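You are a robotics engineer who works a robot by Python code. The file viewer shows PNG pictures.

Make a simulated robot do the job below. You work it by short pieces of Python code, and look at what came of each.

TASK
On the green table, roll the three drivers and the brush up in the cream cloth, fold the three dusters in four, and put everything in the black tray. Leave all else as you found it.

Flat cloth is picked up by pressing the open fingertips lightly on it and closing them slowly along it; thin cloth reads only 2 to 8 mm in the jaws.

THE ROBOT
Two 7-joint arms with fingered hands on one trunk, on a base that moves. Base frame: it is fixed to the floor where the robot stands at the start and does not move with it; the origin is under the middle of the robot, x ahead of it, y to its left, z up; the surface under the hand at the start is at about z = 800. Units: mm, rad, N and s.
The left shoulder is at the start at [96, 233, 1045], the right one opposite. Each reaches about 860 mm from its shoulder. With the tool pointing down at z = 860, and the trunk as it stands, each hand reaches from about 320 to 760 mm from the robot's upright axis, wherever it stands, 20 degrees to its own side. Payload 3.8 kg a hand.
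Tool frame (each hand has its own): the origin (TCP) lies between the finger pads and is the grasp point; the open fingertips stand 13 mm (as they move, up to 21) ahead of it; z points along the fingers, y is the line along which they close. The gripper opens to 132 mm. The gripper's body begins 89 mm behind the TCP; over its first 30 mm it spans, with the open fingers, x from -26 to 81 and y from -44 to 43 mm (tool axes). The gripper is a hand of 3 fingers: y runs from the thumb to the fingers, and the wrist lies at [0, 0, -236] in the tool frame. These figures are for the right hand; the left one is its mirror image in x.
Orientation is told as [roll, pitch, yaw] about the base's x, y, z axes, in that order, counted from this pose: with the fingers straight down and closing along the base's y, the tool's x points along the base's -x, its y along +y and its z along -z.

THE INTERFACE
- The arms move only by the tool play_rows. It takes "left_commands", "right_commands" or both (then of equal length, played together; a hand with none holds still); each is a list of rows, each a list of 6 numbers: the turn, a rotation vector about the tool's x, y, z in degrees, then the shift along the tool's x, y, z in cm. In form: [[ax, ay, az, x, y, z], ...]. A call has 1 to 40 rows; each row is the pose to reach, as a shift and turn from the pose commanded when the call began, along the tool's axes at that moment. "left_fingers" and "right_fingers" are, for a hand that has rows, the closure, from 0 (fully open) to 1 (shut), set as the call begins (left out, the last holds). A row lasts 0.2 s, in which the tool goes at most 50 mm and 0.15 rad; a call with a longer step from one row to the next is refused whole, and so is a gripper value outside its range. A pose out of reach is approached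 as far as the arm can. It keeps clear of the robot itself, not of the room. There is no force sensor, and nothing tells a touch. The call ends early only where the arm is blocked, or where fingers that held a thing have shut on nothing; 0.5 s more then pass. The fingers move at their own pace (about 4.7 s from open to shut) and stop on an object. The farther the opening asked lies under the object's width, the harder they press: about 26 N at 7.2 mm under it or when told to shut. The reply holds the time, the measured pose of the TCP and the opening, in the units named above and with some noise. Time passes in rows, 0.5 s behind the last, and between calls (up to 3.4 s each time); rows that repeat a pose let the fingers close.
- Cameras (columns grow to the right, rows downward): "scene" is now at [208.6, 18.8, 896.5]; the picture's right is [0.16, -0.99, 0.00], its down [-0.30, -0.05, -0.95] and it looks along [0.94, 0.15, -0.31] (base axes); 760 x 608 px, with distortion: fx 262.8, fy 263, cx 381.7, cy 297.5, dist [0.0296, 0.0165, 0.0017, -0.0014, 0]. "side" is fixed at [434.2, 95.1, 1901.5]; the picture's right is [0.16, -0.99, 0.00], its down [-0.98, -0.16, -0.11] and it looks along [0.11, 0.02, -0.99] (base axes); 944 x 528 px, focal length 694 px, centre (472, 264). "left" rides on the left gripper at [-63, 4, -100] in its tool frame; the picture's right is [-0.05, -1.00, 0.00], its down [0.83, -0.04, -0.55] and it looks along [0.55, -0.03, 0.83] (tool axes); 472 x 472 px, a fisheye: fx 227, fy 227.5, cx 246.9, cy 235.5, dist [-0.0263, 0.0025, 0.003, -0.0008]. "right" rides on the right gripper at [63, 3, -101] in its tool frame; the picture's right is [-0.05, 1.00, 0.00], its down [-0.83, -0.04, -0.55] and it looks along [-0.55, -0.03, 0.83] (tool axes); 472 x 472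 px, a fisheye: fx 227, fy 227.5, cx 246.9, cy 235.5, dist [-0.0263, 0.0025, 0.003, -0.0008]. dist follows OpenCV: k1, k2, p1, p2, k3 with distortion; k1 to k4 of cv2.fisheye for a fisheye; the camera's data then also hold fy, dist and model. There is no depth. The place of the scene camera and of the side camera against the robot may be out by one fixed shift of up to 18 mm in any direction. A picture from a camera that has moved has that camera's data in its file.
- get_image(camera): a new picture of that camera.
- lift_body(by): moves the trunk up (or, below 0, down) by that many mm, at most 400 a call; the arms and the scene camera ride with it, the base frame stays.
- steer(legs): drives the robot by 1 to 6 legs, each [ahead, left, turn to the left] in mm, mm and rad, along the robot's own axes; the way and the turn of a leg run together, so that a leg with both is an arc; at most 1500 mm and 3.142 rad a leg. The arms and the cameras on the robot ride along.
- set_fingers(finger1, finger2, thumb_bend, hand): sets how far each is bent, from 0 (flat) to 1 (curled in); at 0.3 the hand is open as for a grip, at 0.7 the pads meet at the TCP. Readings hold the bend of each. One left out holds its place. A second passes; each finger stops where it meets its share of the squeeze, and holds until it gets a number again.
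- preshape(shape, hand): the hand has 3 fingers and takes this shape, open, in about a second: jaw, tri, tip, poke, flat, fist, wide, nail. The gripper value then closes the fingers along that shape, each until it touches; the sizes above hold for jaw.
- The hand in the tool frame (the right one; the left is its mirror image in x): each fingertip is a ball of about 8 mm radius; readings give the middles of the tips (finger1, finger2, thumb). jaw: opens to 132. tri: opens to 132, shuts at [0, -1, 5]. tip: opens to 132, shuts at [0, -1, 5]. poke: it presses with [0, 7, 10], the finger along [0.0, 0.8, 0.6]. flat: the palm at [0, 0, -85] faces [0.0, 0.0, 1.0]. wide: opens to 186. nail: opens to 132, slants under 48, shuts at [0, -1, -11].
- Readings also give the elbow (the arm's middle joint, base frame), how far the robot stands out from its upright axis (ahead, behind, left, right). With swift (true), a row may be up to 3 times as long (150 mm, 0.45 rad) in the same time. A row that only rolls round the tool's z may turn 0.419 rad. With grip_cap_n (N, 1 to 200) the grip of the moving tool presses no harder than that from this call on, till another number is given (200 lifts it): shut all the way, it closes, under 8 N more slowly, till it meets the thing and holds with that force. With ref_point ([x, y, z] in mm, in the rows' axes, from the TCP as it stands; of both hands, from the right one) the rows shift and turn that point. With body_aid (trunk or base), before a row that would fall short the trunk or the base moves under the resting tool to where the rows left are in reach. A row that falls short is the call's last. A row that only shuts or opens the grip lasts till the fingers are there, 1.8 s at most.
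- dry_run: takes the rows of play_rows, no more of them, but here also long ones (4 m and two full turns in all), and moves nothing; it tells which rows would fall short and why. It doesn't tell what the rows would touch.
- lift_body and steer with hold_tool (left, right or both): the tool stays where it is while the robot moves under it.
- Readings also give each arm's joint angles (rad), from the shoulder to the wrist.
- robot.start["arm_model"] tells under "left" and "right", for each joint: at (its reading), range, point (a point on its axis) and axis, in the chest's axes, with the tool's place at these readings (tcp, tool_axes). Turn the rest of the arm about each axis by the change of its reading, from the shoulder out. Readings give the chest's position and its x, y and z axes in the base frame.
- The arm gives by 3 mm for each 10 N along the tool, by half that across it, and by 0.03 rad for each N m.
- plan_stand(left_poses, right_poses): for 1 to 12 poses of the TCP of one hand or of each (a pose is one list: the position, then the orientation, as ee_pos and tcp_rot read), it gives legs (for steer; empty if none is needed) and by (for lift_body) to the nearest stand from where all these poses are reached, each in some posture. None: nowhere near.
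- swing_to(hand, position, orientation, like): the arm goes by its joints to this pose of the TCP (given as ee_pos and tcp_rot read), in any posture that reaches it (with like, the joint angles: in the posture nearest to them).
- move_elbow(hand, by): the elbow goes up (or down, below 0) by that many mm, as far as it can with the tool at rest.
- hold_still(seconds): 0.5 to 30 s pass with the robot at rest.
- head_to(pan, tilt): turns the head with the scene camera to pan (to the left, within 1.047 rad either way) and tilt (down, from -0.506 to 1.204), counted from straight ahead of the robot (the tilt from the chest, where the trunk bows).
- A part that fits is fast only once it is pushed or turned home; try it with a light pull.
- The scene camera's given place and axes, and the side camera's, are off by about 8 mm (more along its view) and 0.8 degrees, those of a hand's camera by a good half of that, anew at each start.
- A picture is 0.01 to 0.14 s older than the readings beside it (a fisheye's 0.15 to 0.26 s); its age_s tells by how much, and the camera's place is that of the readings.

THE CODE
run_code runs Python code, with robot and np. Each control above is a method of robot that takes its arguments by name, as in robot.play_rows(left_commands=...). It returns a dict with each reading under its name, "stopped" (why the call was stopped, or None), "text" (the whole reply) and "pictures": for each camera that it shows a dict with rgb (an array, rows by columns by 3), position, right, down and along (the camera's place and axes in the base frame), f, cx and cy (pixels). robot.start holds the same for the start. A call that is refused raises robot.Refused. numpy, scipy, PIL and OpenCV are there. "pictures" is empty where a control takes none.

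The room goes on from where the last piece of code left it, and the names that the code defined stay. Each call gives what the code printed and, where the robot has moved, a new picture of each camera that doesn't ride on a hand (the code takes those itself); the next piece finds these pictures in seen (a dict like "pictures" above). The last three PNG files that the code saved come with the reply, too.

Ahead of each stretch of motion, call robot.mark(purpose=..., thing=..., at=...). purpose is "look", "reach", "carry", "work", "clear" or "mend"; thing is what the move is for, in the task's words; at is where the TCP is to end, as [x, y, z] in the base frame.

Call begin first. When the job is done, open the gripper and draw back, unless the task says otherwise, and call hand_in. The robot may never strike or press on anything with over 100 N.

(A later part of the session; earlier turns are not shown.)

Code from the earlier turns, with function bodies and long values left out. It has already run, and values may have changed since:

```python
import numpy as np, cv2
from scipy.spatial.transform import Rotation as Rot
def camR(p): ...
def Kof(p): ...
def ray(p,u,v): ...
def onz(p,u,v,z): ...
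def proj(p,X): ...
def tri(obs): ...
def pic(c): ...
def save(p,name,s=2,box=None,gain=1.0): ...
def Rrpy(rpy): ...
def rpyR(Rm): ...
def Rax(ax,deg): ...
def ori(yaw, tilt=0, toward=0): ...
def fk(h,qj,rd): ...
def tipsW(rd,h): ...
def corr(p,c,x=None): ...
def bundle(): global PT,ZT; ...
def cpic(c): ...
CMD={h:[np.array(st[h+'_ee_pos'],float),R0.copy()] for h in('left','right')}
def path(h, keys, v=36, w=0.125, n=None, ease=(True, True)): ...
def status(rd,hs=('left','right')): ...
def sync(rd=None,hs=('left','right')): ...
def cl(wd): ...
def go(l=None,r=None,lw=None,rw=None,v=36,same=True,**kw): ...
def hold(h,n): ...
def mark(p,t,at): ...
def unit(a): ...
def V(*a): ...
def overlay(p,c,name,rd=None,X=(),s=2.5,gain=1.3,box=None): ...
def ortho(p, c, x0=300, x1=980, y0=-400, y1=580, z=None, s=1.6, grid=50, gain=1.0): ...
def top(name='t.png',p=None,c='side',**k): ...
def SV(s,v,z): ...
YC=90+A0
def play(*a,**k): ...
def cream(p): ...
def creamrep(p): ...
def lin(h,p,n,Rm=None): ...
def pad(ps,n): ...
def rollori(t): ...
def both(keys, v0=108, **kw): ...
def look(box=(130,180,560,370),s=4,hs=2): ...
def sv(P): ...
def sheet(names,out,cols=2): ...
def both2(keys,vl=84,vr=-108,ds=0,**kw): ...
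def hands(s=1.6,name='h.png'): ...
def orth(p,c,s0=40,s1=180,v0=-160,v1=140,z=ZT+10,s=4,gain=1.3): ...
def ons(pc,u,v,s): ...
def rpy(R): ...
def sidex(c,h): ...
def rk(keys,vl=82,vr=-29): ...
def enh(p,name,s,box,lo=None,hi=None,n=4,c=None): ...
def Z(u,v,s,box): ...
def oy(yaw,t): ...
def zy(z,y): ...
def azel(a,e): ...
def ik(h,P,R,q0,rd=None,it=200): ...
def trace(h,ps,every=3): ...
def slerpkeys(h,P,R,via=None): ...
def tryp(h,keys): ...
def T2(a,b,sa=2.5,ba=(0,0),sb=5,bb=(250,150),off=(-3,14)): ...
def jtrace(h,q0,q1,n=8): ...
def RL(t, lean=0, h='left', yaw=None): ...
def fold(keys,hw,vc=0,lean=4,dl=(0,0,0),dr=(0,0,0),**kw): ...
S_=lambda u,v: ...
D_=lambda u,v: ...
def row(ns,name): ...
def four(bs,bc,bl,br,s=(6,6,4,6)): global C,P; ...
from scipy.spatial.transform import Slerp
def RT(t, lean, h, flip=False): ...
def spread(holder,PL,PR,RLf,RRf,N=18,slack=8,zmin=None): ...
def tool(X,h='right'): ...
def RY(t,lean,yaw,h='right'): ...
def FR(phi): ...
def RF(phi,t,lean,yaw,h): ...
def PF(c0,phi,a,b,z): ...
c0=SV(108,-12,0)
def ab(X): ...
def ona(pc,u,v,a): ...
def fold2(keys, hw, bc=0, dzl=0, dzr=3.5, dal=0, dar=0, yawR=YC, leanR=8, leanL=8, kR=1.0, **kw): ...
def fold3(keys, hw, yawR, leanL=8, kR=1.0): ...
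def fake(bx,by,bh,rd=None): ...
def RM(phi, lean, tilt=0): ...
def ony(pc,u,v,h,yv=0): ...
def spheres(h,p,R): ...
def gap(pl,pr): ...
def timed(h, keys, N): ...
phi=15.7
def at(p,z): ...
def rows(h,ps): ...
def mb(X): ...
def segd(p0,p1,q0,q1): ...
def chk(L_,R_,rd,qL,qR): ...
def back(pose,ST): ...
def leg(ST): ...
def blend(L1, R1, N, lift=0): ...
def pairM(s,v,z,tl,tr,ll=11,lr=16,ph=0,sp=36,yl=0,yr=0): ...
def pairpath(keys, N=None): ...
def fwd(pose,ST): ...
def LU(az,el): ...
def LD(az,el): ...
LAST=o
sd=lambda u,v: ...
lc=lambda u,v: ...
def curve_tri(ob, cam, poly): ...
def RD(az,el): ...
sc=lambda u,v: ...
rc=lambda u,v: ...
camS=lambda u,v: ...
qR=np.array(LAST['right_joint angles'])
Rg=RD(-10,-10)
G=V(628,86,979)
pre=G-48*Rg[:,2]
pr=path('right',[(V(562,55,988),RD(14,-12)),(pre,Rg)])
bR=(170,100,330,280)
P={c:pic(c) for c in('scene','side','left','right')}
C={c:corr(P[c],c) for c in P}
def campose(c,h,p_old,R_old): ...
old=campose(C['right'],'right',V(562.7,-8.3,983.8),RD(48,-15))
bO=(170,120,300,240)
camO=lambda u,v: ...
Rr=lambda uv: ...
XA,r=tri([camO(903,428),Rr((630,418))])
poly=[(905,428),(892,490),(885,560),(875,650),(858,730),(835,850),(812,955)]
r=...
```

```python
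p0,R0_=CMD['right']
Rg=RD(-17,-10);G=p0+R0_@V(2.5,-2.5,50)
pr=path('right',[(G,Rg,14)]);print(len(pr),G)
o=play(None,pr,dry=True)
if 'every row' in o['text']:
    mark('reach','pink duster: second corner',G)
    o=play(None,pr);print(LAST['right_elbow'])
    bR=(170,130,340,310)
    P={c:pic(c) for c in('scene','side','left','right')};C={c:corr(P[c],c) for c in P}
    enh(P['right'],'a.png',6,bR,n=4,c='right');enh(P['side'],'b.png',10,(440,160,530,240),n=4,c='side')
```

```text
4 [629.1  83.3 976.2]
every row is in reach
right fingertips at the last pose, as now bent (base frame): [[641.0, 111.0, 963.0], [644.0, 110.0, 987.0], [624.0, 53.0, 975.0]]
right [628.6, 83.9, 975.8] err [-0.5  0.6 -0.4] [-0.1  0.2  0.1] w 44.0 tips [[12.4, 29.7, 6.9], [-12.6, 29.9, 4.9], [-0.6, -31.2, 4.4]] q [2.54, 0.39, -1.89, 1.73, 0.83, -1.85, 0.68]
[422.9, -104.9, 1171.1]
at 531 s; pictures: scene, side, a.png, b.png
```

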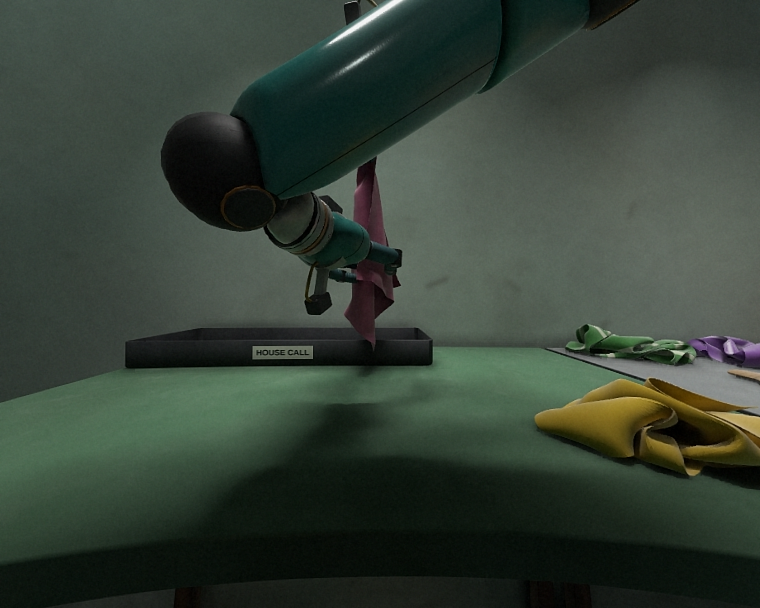

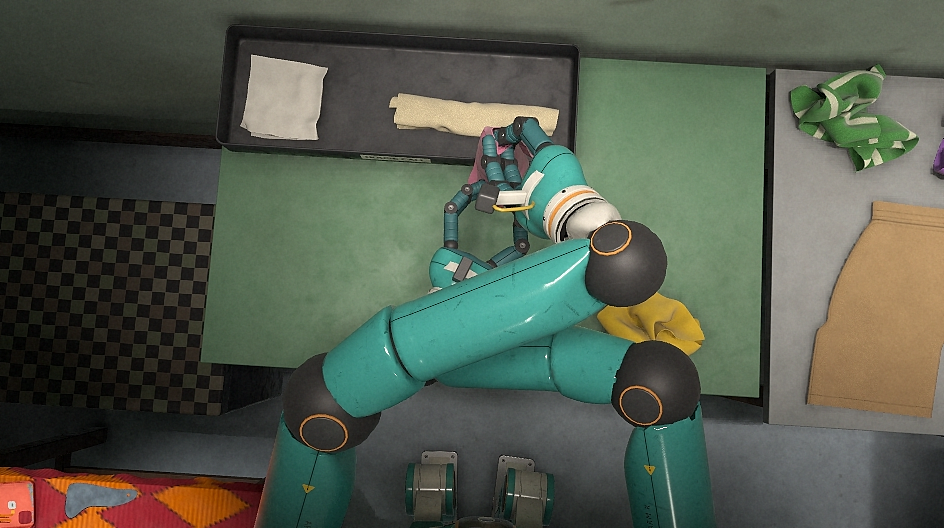

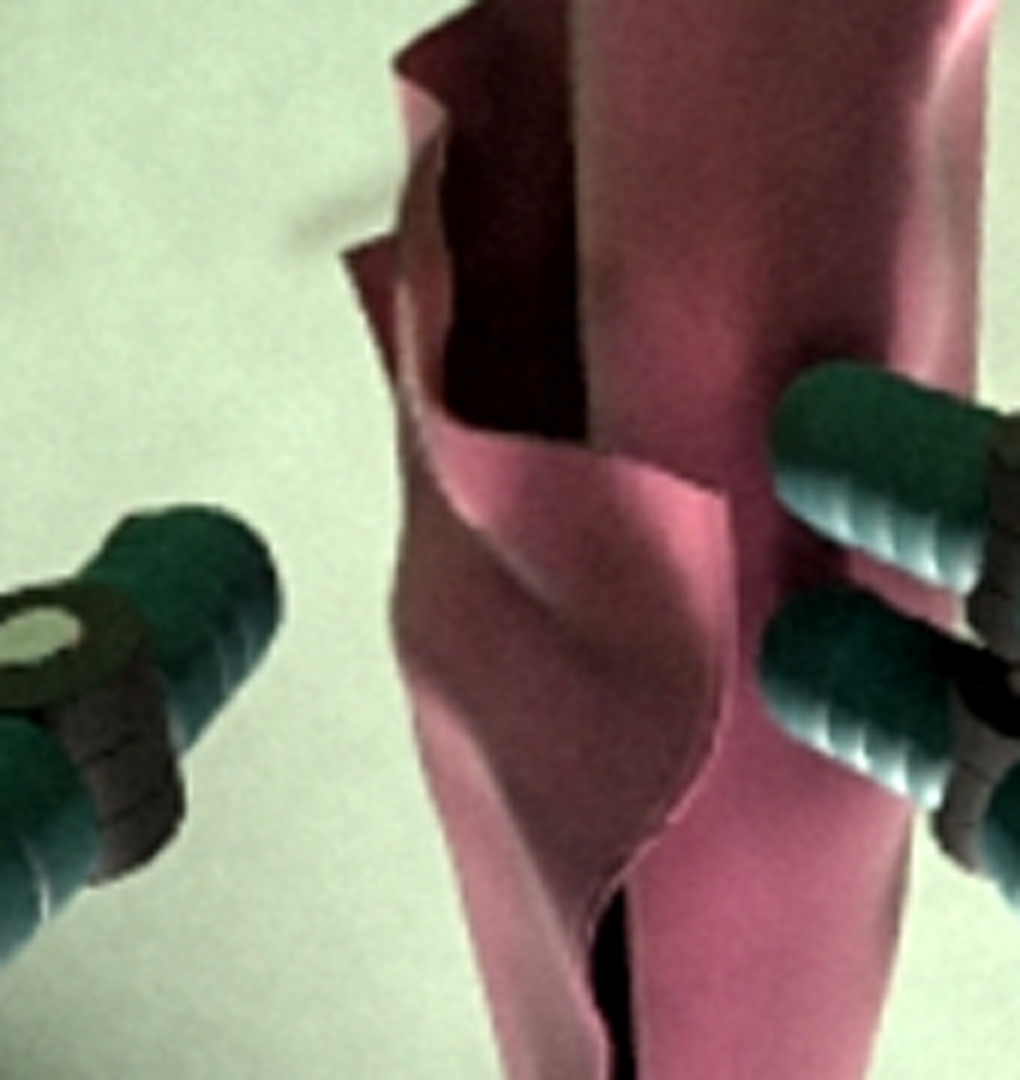

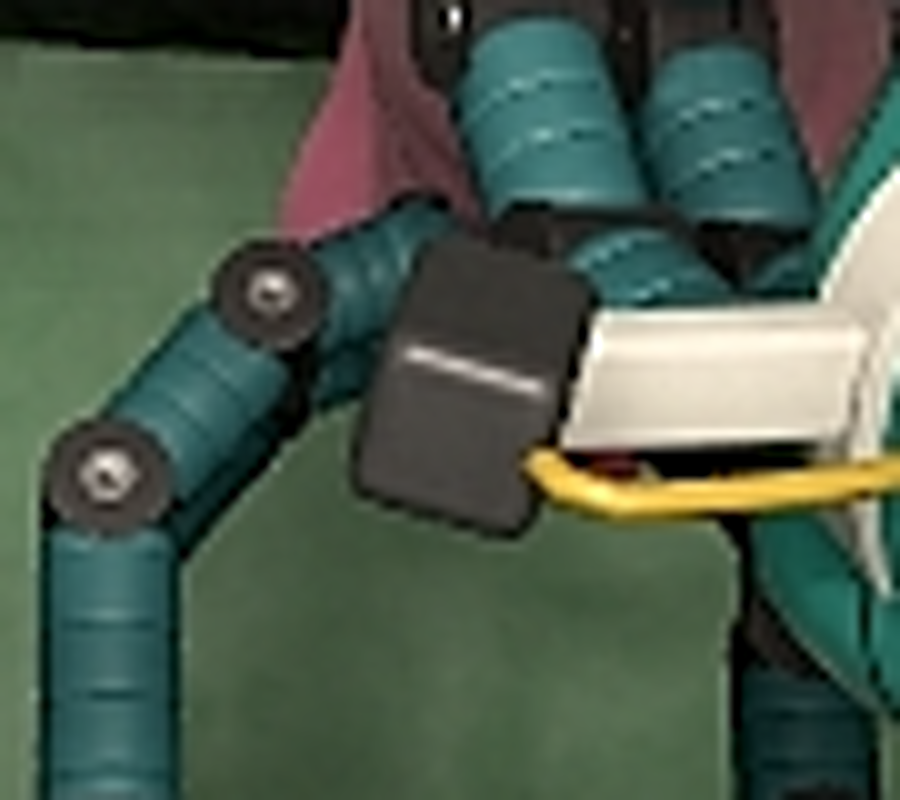

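```python
enh(P['right'],'a.png',6,bR,n=4,c='right')
for uv,z in [((725,493),959.8),((640,458),958.7),((540,438),957.7),((450,420),956.5)]:
    o_,d_=ray(C['right'],*Z(*uv,6,bR))
    print(uv,tool(onz(C['right'],*Z(*uv,6,bR),z)),tool(onz(C['right'],*Z(*uv,6,bR),z+2)))
print(tool(XA))
overlay(pic('right'),'right','b.png',rd=LAST,X=[XA],s=6,box=bR)
```

```text
(725, 493) [ 19.   14.2 -15.5] [15.9 15.3 -9.7]
(640, 458) [19.1  8.7 -9.5] [15.9  9.4 -3. ]
(540, 438) [19.5  1.3 -6.2] [16.2  1.5  0.7]
(450, 420) [20.3 -5.6 -3.9] [16.9 -6.   3.6]
[17.9 14.  -9.3]
at 531 s; pictures: a.png, b.png
```

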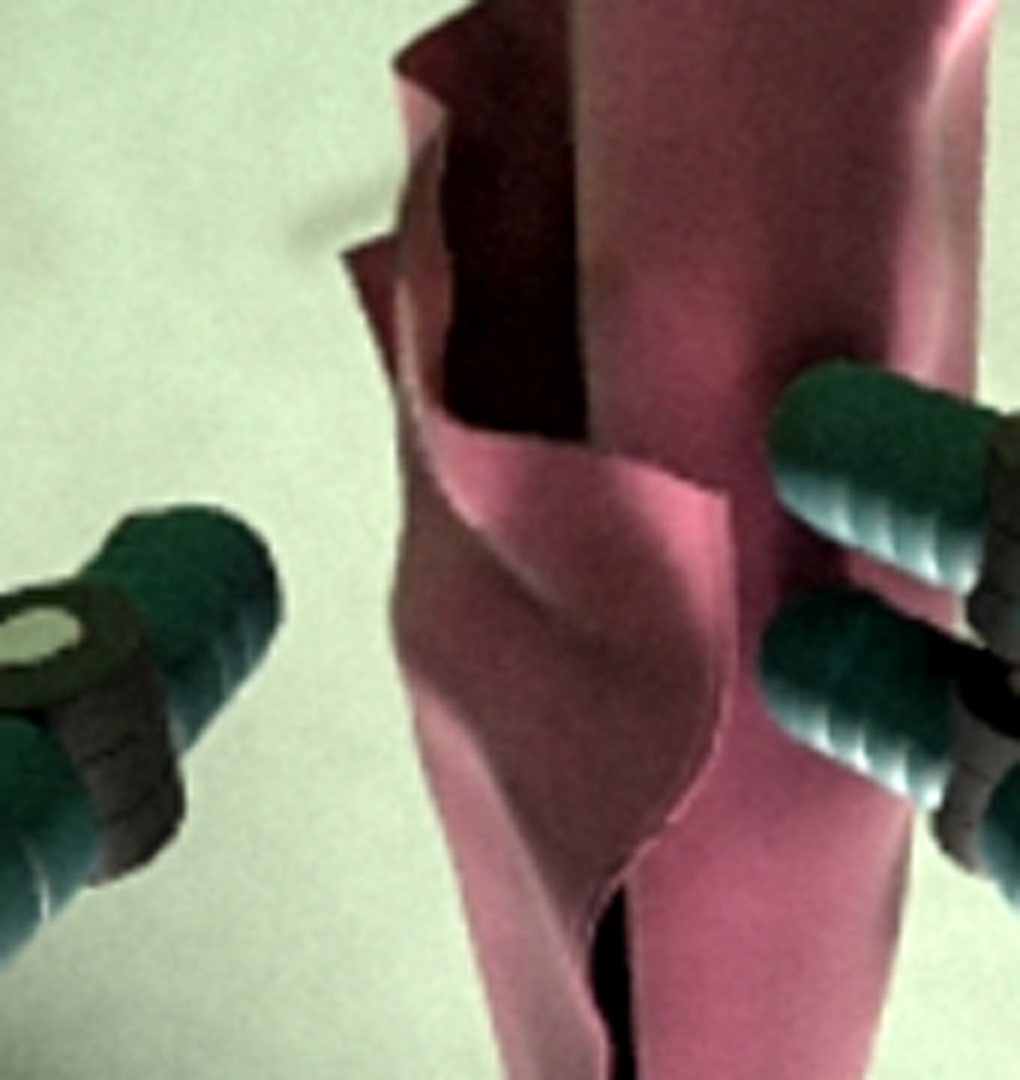

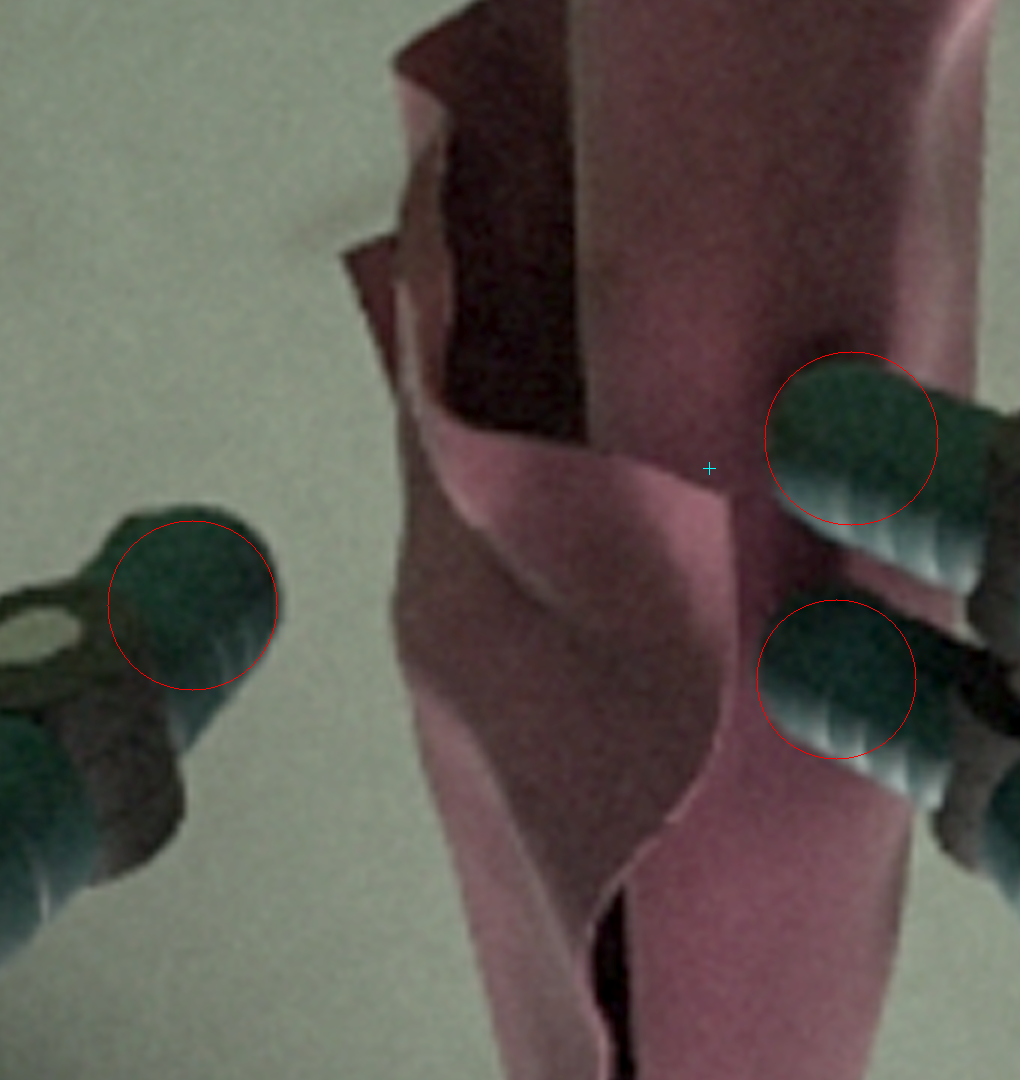

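```python
p0,R0_=CMD['right']
G=p0+R0_@V(0,-4,-5)
pr=timed('right',[(3,p0+R0_@V(0,-2,-2),R0_),(6,G,R0_)],6)
o=play(None,pr,rw=12,grip_cap_n=20)
P['right']=pic('right');C['right']=corr(P['right'],'right')
enh(P['right'],'a.png',6,bR,n=4,c='right')
```

```text
right [623.5, 81.1, 977.1] err [0.3 0.2 0. ] [-0.   0.2  0.2] w 12.4 tips [[12.3, 13.8, 5.0], [-11.6, 13.7, 5.3], [0.3, -14.6, 4.7]] q [2.55, 0.4, -1.89, 1.76, 0.84, -1.86, 0.69]
at 533 s; pictures: scene, side, a.png
```

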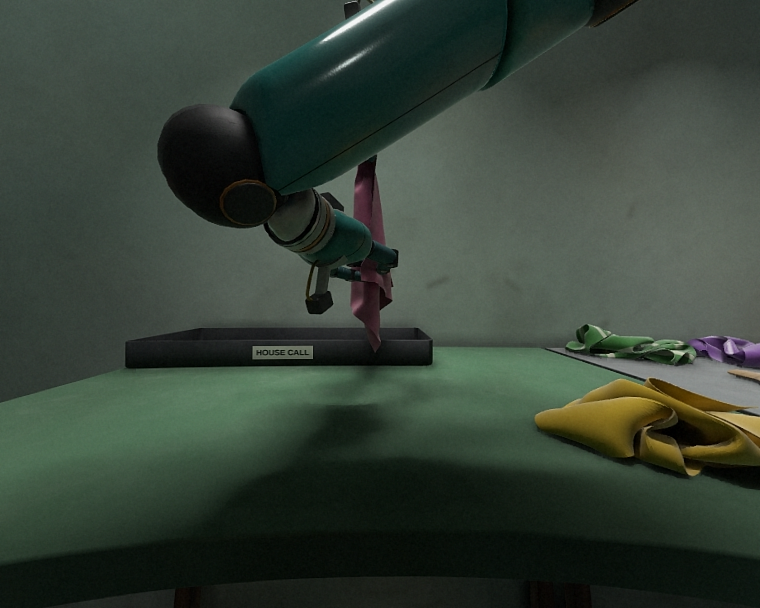

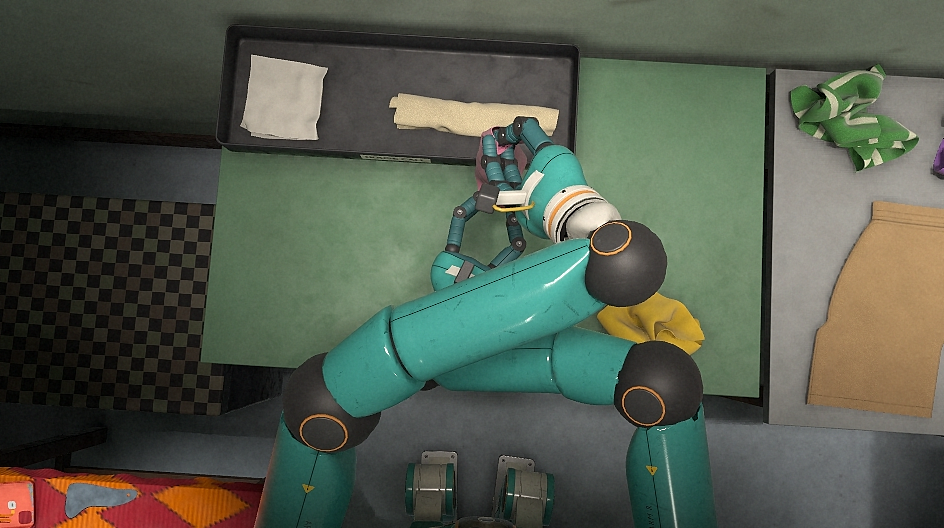

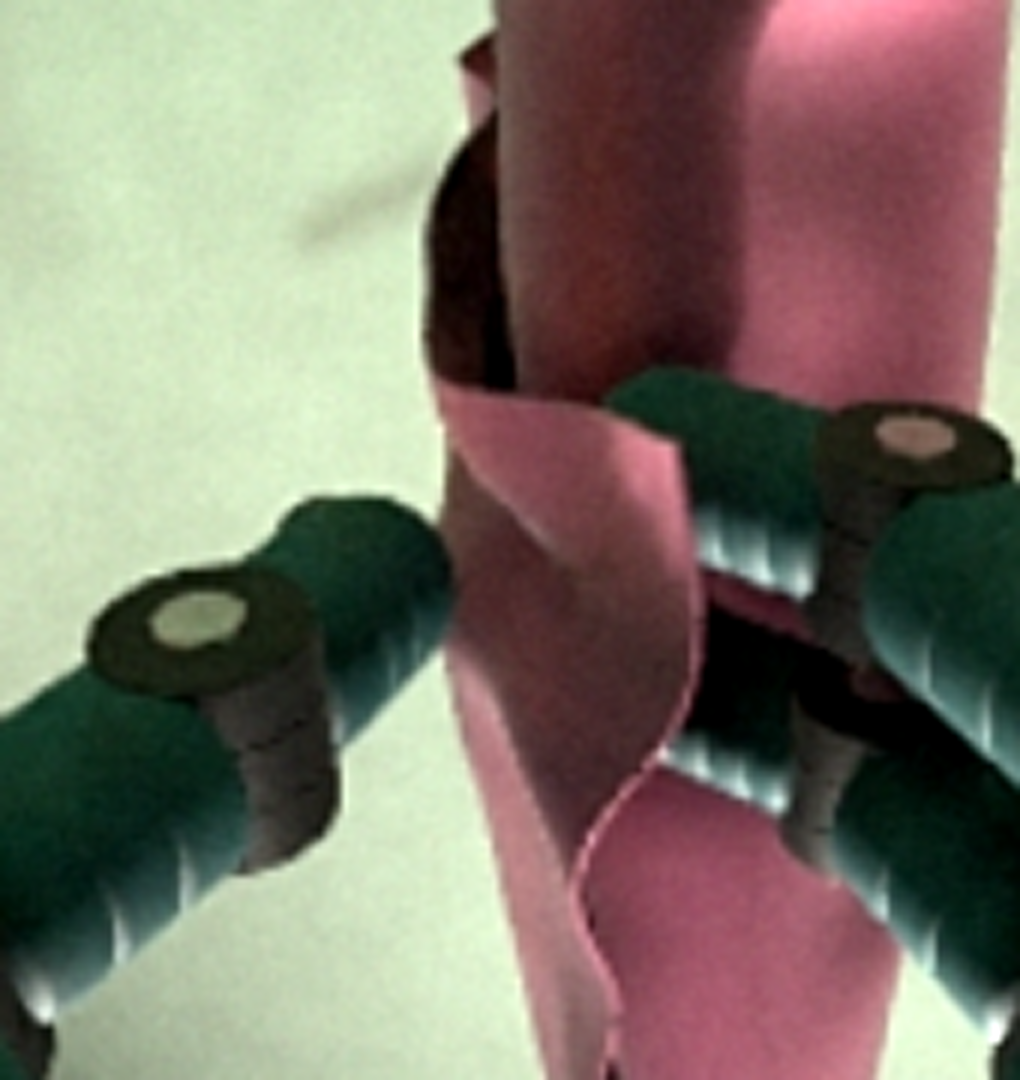

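```python
for uv,z in [((678,445),961),((600,407),959.7),((440,385),957.5)]:
    print(uv,tool(onz(C['right'],*Z(*uv,6,bR),z)))
p0,R0_=CMD['right']
pr=[(p0,R0_)]*4
o=play(None,pr,rw=0,grip_cap_n=20)
P['right']=pic('right');C['right']=corr(P['right'],'right')
enh(P['right'],'a.png',6,bR,n=4,c='right')
```

```text
(678, 445) [16.7 12.4 -2.2]
(600, 407) [16.5  6.7  6.4]
(440, 385) [18.4 -7.   8.3]
right [623.5, 81.1, 977.3] err [0.3 0.2 0.2] [-0.1  0.2  0.1] w 0.0 tips [[12.6, 4.2, 5.8], [-11.8, 3.2, 6.1], [0.3, -4.9, 4.6]] q [2.55, 0.4, -1.89, 1.76, 0.84, -1.86, 0.69]
at 536 s; pictures: scene, side, a.png
```

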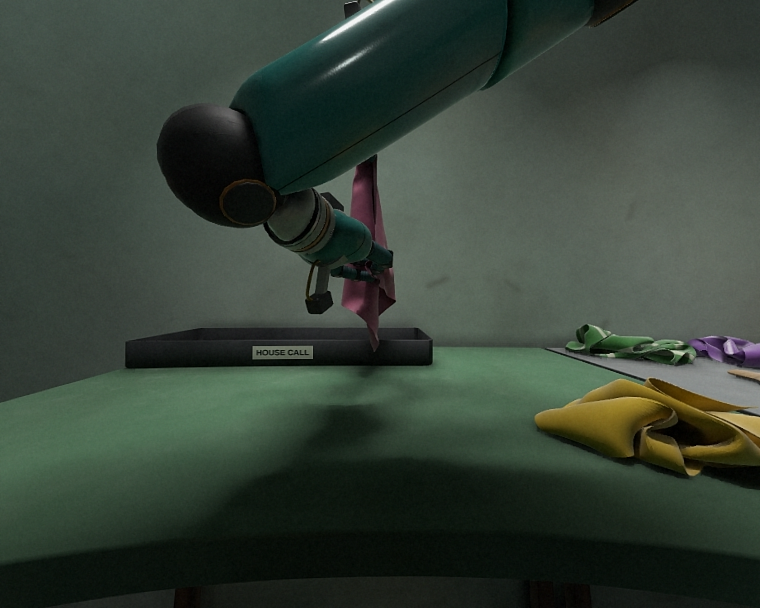

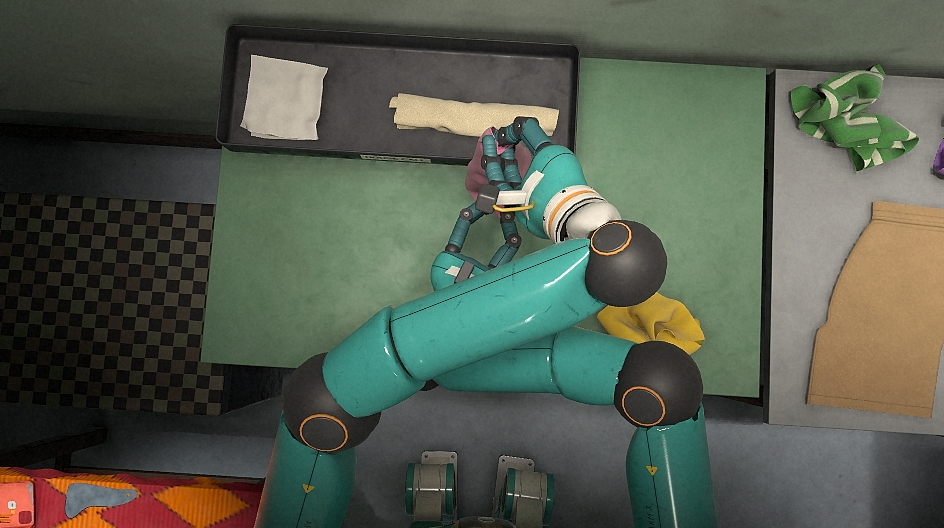

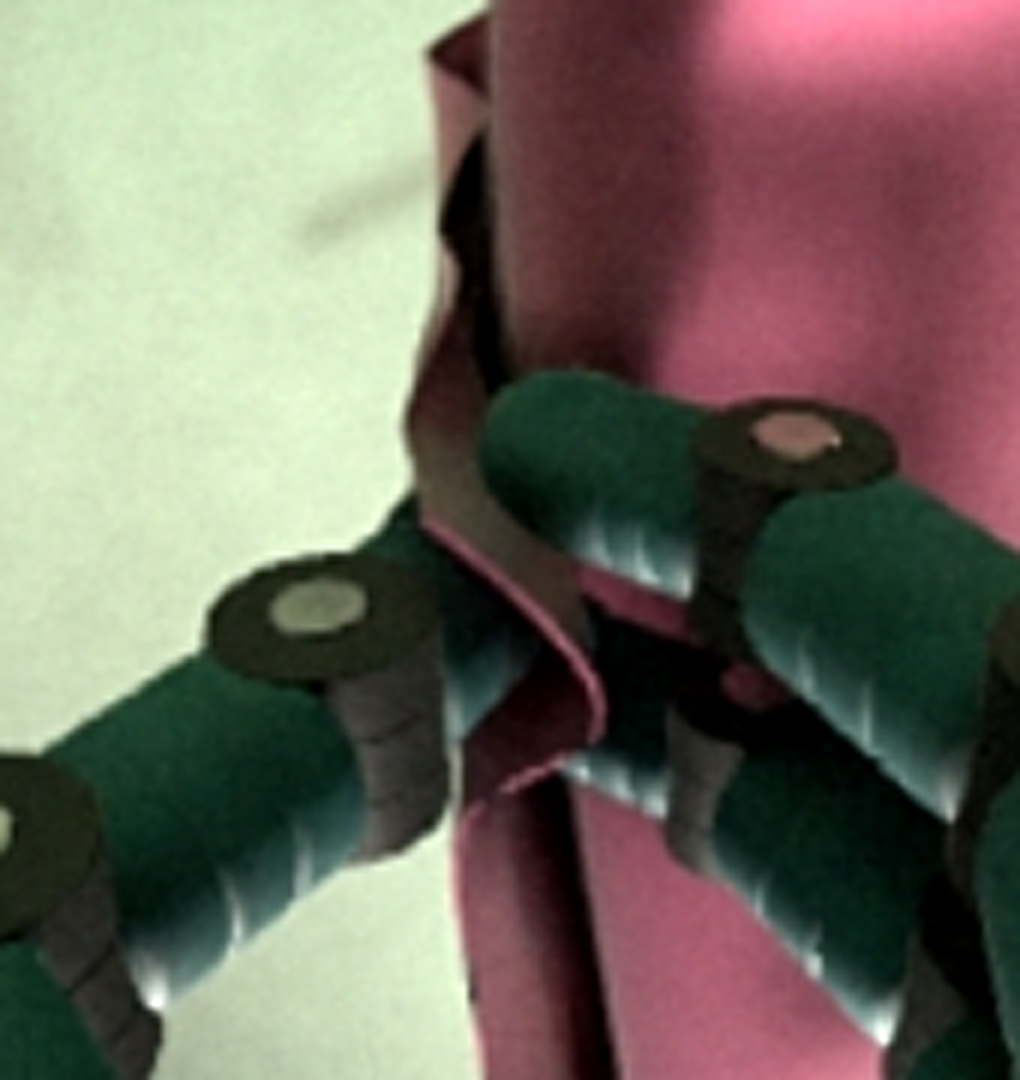

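```python
print(phi,c0,YC,[ (n,globals().get(n)) for n in('yawR','leanR','kR','dzl')])
yawR=106;leanR=6
PLf=PF(c0,phi,0,98,1066);PRf=PF(c0,phi,0,-98,1069.5)
RLf=RF(phi,-26,8,YC+phi,'left');RRf=RF(phi,-26,leanR,yawR,'right')
PL1=V(600,112,1150);PR1=V(600,25,985)
RL1=Slerp([0,1],Rot.from_matrix([CMD['left'][1],RLf]))(0.6).as_matrix();RR1=RD(42,-18)
PL2=V(520,150,1105);PR2=V(565,-15,1025)
RL2=Slerp([0,1],Rot.from_matrix([CMD['left'][1],RLf]))(0.9).as_matrix();RR2=Slerp([0,1],Rot.from_matrix([RR1,RRf]))(0.55).as_matrix()
print(np.degrees([Rot.from_matrix(a@b.T).magnitude() for a,b in[(CMD['left'][1],RLf),(CMD['right'][1],RR1),(RR1,RRf)]]))
pl=timed('left',[(10,PL1,RL1),(17,PL2,RL2),(24,PLf,RLf)],24);pr=timed('right',[(10,PR1,RR1),(17,PR2,RR2),(24,PRf,RRf)],24)
def chkpath(pl,pr,every=2,rd=None):
    rd=rd or LAST;qL=np.array(LAST['left_joint angles']);qR=np.array(LAST['right_joint angles'])
    for i,(a,b) in enumerate(zip(pl,pr)):
        s=chk(a,b,rd,qL,qR);qL=ik('left',*a,qL,rd)[0];qR=ik('right',*b,qR,rd)[0]
        if i%every==every-1 or i==len(pl)-1: print(i,'d %.0f'%np.linalg.norm(a[0]-b[0]),s,'q7',np.round([qL[6],qR[6]],2),'Rq6 %.2f'%qR[5])
chkpath(pl,pr)
o=play(pl,pr,dry=True)
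```

```text
15.7 [505.2  80.5   0. ] 94.5 [('yawR', None), ('leanR', None), ('kR', None), ('dzl', None)]
[37.7 59.5 80.2]
1 d 194 Lq4 0.97 q6 1.91 e 0.000 | Rq4 1.98 e 0.000 | arms 220 hands 124 q7 [0.9 0.7] Rq6 -1.73
3 d 192 Lq4 1.04 q6 1.92 e 0.000 | Rq4 2.15 e 0.000 | arms 251 hands 118 q7 [1.  0.7] Rq6 -1.56
5 d 189 Lq4 1.12 q6 1.92 e 0.000 | Rq4 2.27 e 0.000 | arms 278 hands 117 q7 [1.1 0.6] Rq6 -1.33
7 d 187 Lq4 1.22 q6 1.92 e 0.000 | Rq4 2.33 e 0.000 | arms 288 hands 121 q7 [1.1 0.5] Rq6 -1.03
9 d 187 Lq4 1.32 q6 1.92 e 0.000 | Rq4 2.31 e 0.000 | arms 301 hands 120 q7 [1.2 0.4] Rq6 -0.67
11 d 185 Lq4 1.46 q6 1.91 e 0.000 | Rq4 2.28 e 0.000 | arms 293 hands 119 q7 [1.3 0.2] Rq6 -0.44
13 d 185 Lq4 1.62 q6 1.90 e 0.000 | Rq4 2.24 e 0.000 | arms 290 hands 121 q7 [ 1.4 -0.7] Rq6 -0.35
15 d 188 Lq4 1.77 q6 1.87 e 0.000 | Rq4 2.18 e 0.000 | arms 288 hands 127 q7 [ 1.5 -1.4] Rq6 -0.50
17 d 189 Lq4 1.87 q6 1.85 e 0.000 | Rq4 2.11 e 0.000 | arms 280 hands 132 q7 [ 1.6 -1.7] Rq6 -0.68
19 d 190 Lq4 1.96 q6 1.83 e 0.000 | Rq4 2.04 e 0.000 | arms 272 hands 137 q7 [ 1.6 -1.9] Rq6 -0.86
21 d 193 Lq4 2.04 q6 1.81 e 0.000 | Rq4 1.97 e 0.000 | arms 263 hands 143 q7 [ 1.7 -2. ] Rq6 -1.02
23 d 196 Lq4 2.10 q6 1.79 e 0.000 | Rq4 1.89 e 0.000 | arms 251 hands 136 q7 [ 1.7 -2.1] Rq6 -1.16
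every row is in reach
left fingertips at the last pose, as now bent (base frame): [[470.0, 184.0, 1061.0], [473.0, 160.0, 1060.0], [477.0, 174.0, 1064.0]]
right fingertips at the last pose, as now bent (base frame): [[542.0, -22.0, 1061.0], [535.0, 1.0, 1064.0], [545.0, -9.0, 1068.0]]
at 536 s; pictures: scene, side
```

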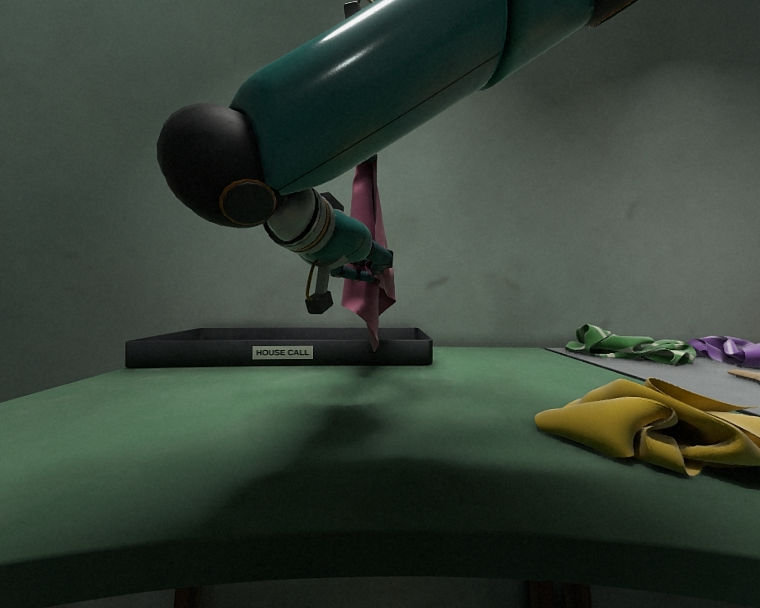

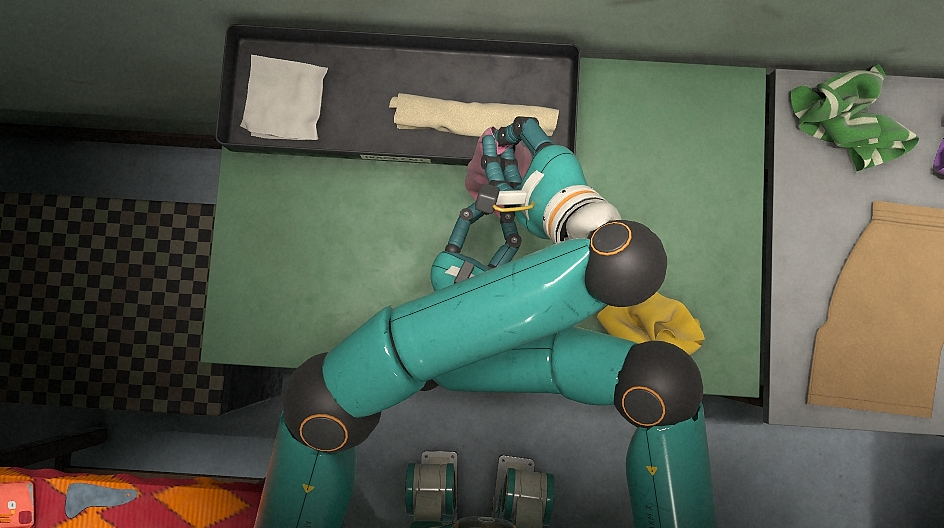

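```python
phi=15;yawR=108;leanR=6
PLf=PF(c0,phi,0,98,1062);PRf=PF(c0,phi,0,-98,1065.5)
RLf=RF(phi,-26,8,YC+phi,'left');RRf=RF(phi,-26,leanR,yawR,'right')
PL1=V(600,112,1160);PR1=V(600,25,995)
PL2=V(522,152,1118);PR2=V(565,-15,1042)
RL2=Slerp([0,1],Rot.from_matrix([CMD['left'][1],RLf]))(0.9).as_matrix();RR2=Slerp([0,1],Rot.from_matrix([RR1,RRf]))(0.55).as_matrix()
pl=timed('left',[(10,PL1,RL1),(16.5,PL2,RL2),(23,PLf,RLf)],23);pr=timed('right',[(10,PR1,RR1),(16.5,PR2,RR2),(23,PRf,RRf)],23)
print(np.round([np.linalg.norm(a[0]-b[0]) for a,b in zip(pl,pr)]))
o=play(pl,pr,dry=True)
if 'every row' in o['text']:
    mark('work','pink duster: spread it by two corners',PRf)
    o=play(pl,pr)
```

```text
[195. 194. 193. 192. 191. 189. 188. 187. 187. 187. 186. 184. 183. 184. 186. 188. 188. 189. 190. 192. 193. 195. 196.]
every row is in reach
left fingertips at the last pose, as now bent (base frame): [[471.0, 185.0, 1057.0], [474.0, 160.0, 1056.0], [478.0, 175.0, 1060.0]]
right fingertips at the last pose, as now bent (base frame): [[541.0, -22.0, 1057.0], [533.0, 0.0, 1060.0], [544.0, -9.0, 1064.0]]
left [472.1, 173.6, 1061.8] err [-0.3  0.7 -0.2] [0.1 0.1 0. ] w 0.0 tips [[-12.3, 0.0, 3.7], [11.8, 4.2, 6.0], [-0.1, -5.8, 4.0]] q [2.48, 1.23, -1.15, 2.11, -1.39, 1.71, 1.68]
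right [538.0, -11.9, 1065.9] err [ 0.1 -0.1  0.4] [-0.1 -0.1  0.1] w 0.0 tips [[12.0, 1.9, 4.9], [-12.2, 1.4, 5.3], [0.3, -4.9, 4.6]] q [2.68, 1.21, -1.52, 1.91, 1.87, -1.35, -2.09]
at 542 s; pictures: scene, side
```

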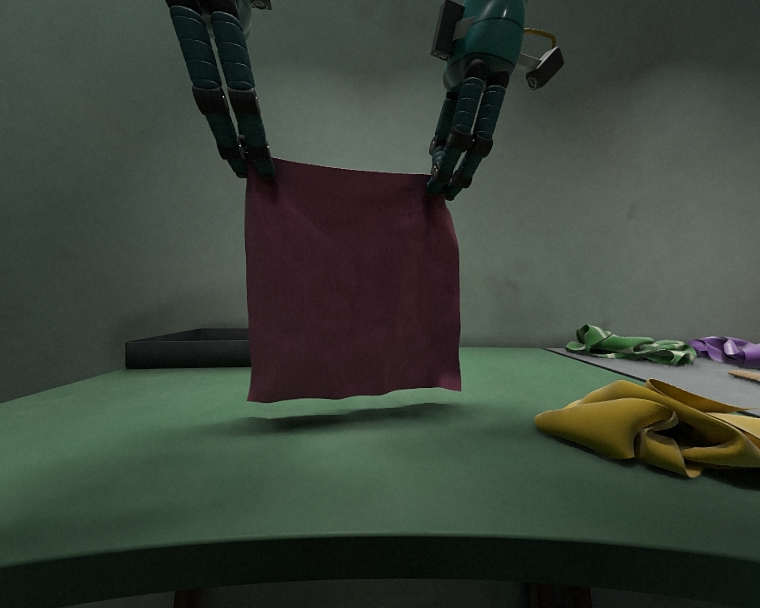

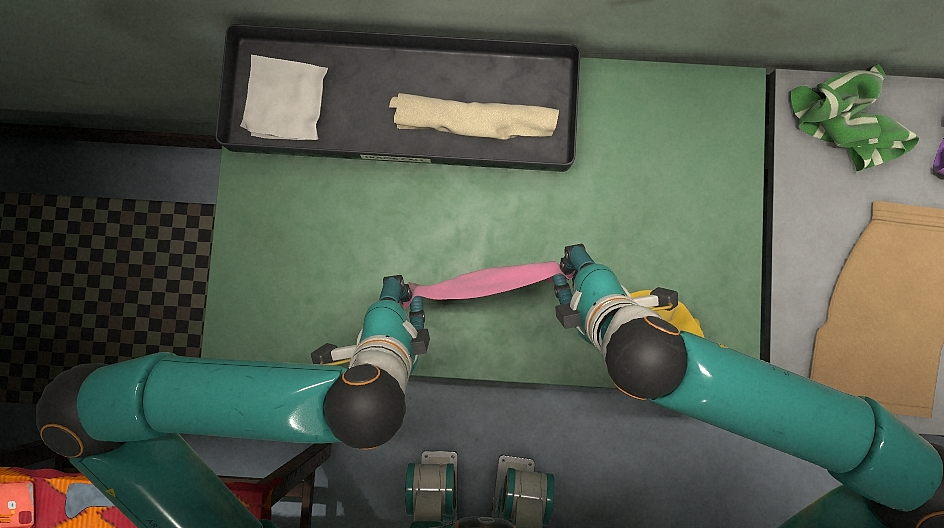

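```python
four((380,200,640,380),(150,120,560,450),(60,60,420,420),(60,60,420,420),s=(3,2,2.3,2.3))
```

```text
at 545 s; pictures: a.png, b.png
```

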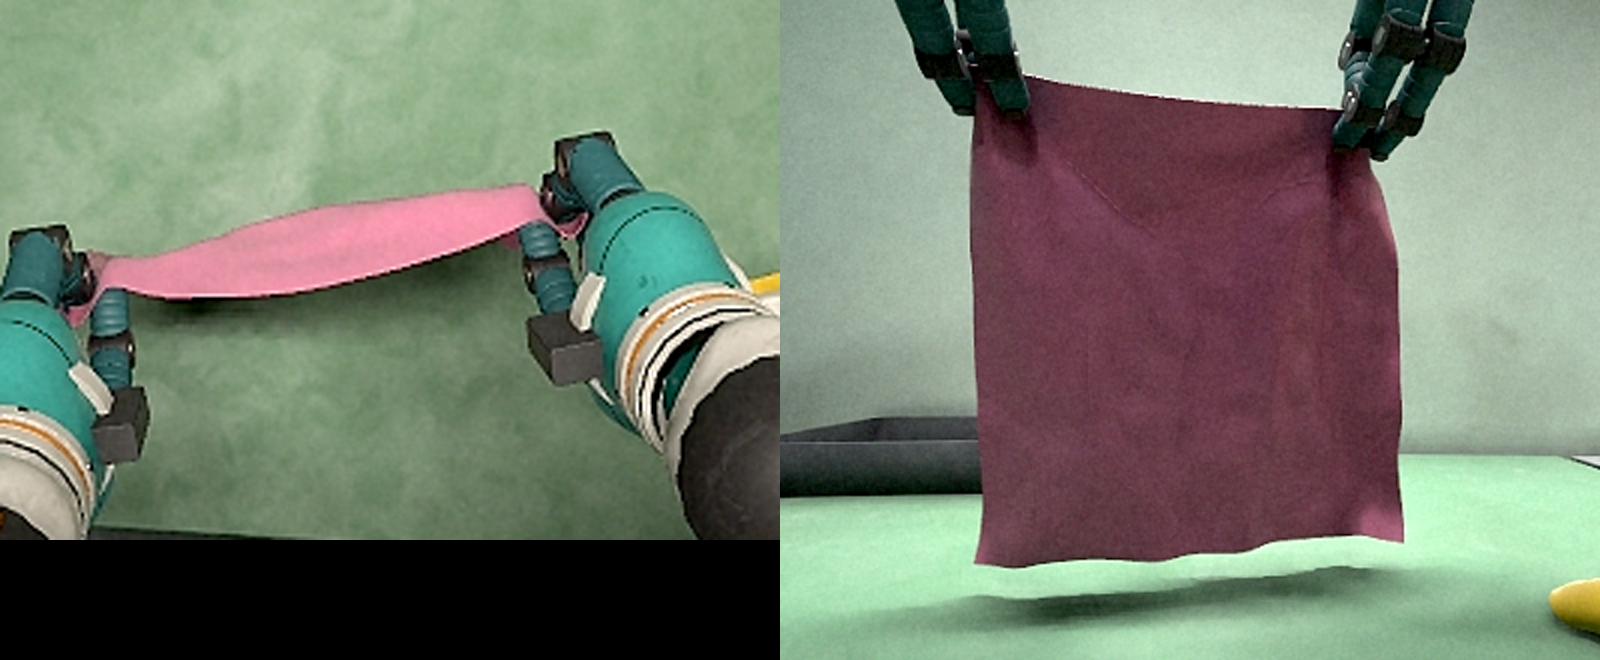

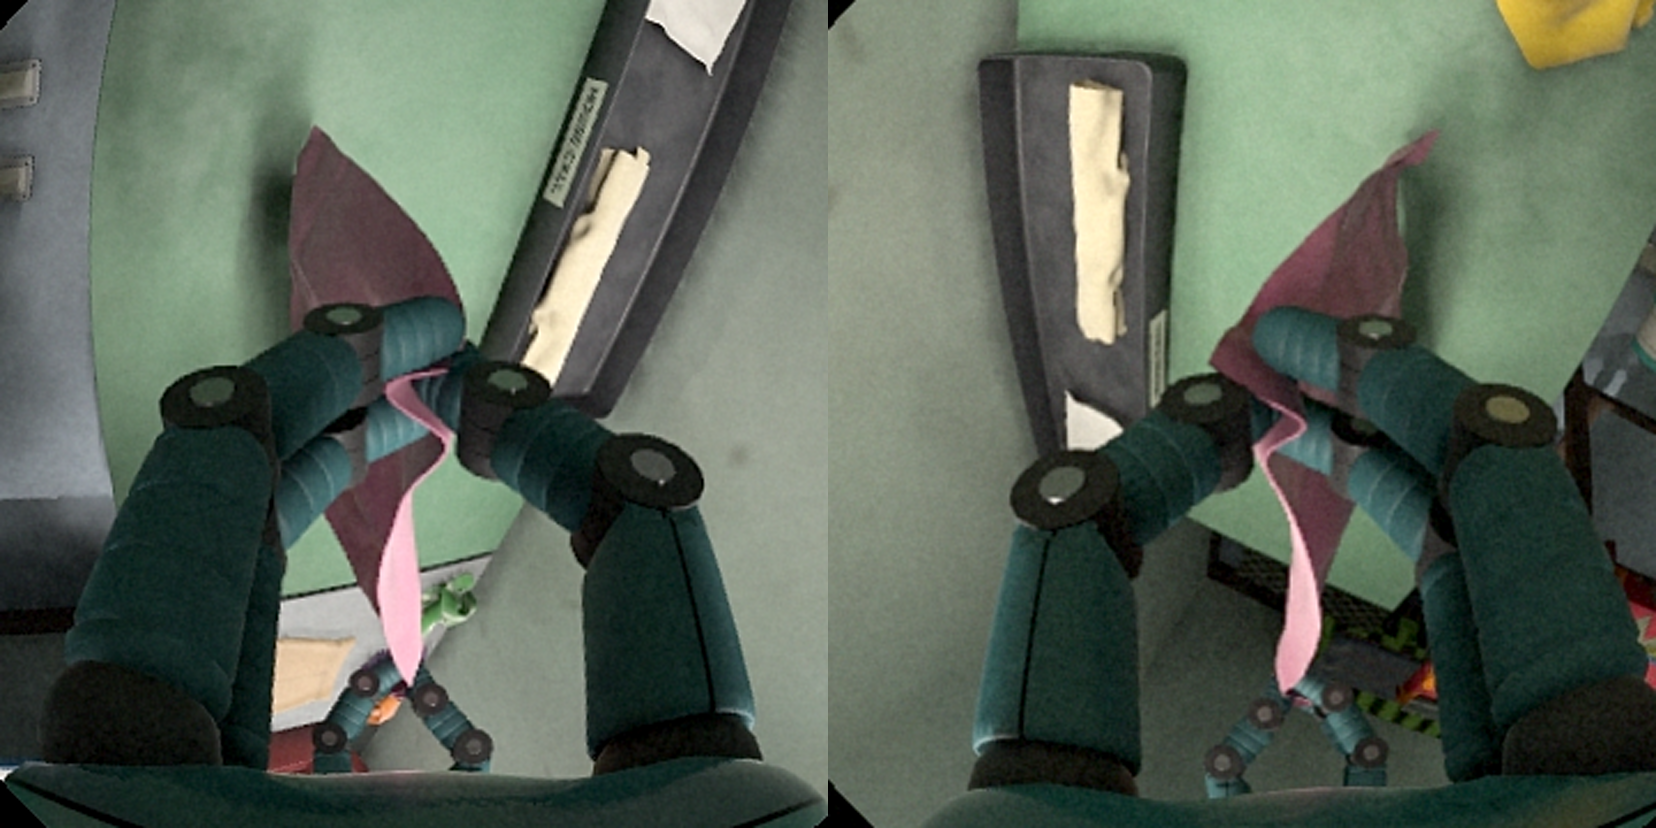

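```python
BL,r=tri([(C['scene'],247.3,400.8),(C['left'],197,114.5)]);print(ab(BL),r)
BR,r=tri([(C['scene'],461.2,390.8),(C['right'],325.8,116.2)]);print(ab(BR),r)
A_,B_=FR(phi)
def ona(pc,u,v,a):
    o,d=ray(pc,u,v);t=(a-(o-c0)@A_)/(d@A_);return ab(o+t*d)
for uv in [(1025,76),(1180,99),(1340,110),(972,150),(975,350),(1398,270),(1400,400),(1150,562),(1340,535)]:
    print(uv,ona(C['scene'],150+(uv[0]-780+.5)/2-.5,120+(uv[1]+.5)/2-.5,0 if uv[1]>140 else -8))
for h in('left','right'): print(h,ab(CMD[h][0]),[ab(t) for t in tipsW(LAST,h)])
```

```text
[ 35.7 110.3 826.5] [0.021239998805760305, 0.021239998805844117]
[   0.6 -122.8  828.8] [2.6899227686718876, 2.68992276867187]
(1025, 76) [  -8.    79.8 1068.2]
(1180, 99) [  -8.     7.4 1067.3]
(1340, 110) [  -8.   -80.7 1072.2]
(972, 150) [   0.   104.3 1034.2]
(975, 350) [  0.  103.6 939.8]
(1398, 270) [   0.  -121.9  987.5]
(1400, 400) [   0.  -123.6  911.2]
(1150, 562) [  0.   21.3 830.5]
(1340, 535) [  0.  -85.4 835.2]
left [  -0.   98. 1062.] [array([   2.3,  110.4, 1057. ]), array([  -2. ,   86.2, 1056.1]), array([   6.9,   98.3, 1060.8])]
right [   0.   -98.  1065.5] [array([   0.8, -109.5, 1059.5]), array([   0.9,  -85.4, 1061.8]), array([   6.5,  -98. , 1063.9])]
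at 545 s; pictures: none, as the robot has not moved
```

```python
print(proj(C['side'],BL),proj(C['side'],BR))
bD=(395,245,595,325);enh(pic('side'),'a.png',8,bD,n=4,c='side')
for uv in [(410,284),(425,286),(450,280),(480,270),(510,266),(535,262),(555,261.5)]: print(uv,ab(onz(C['side'],*uv,830)))
```

```text
[[410.  286.7]] [[562.3 281.8]]
(410, 284) [ 39.5 109.4 830. ]
(425, 286) [ 32.3  87.1 830. ]
(450, 280) [ 34.5  47.6 830. ]
(480, 270) [ 41.5  -0.8 830. ]
(510, 266) [ 39.2 -47.6 830. ]
(535, 262) [ 38.4 -86.9 830. ]
(555, 261.5) [  33.6 -117.6  830. ]
at 550 s; pictures: a.png
```

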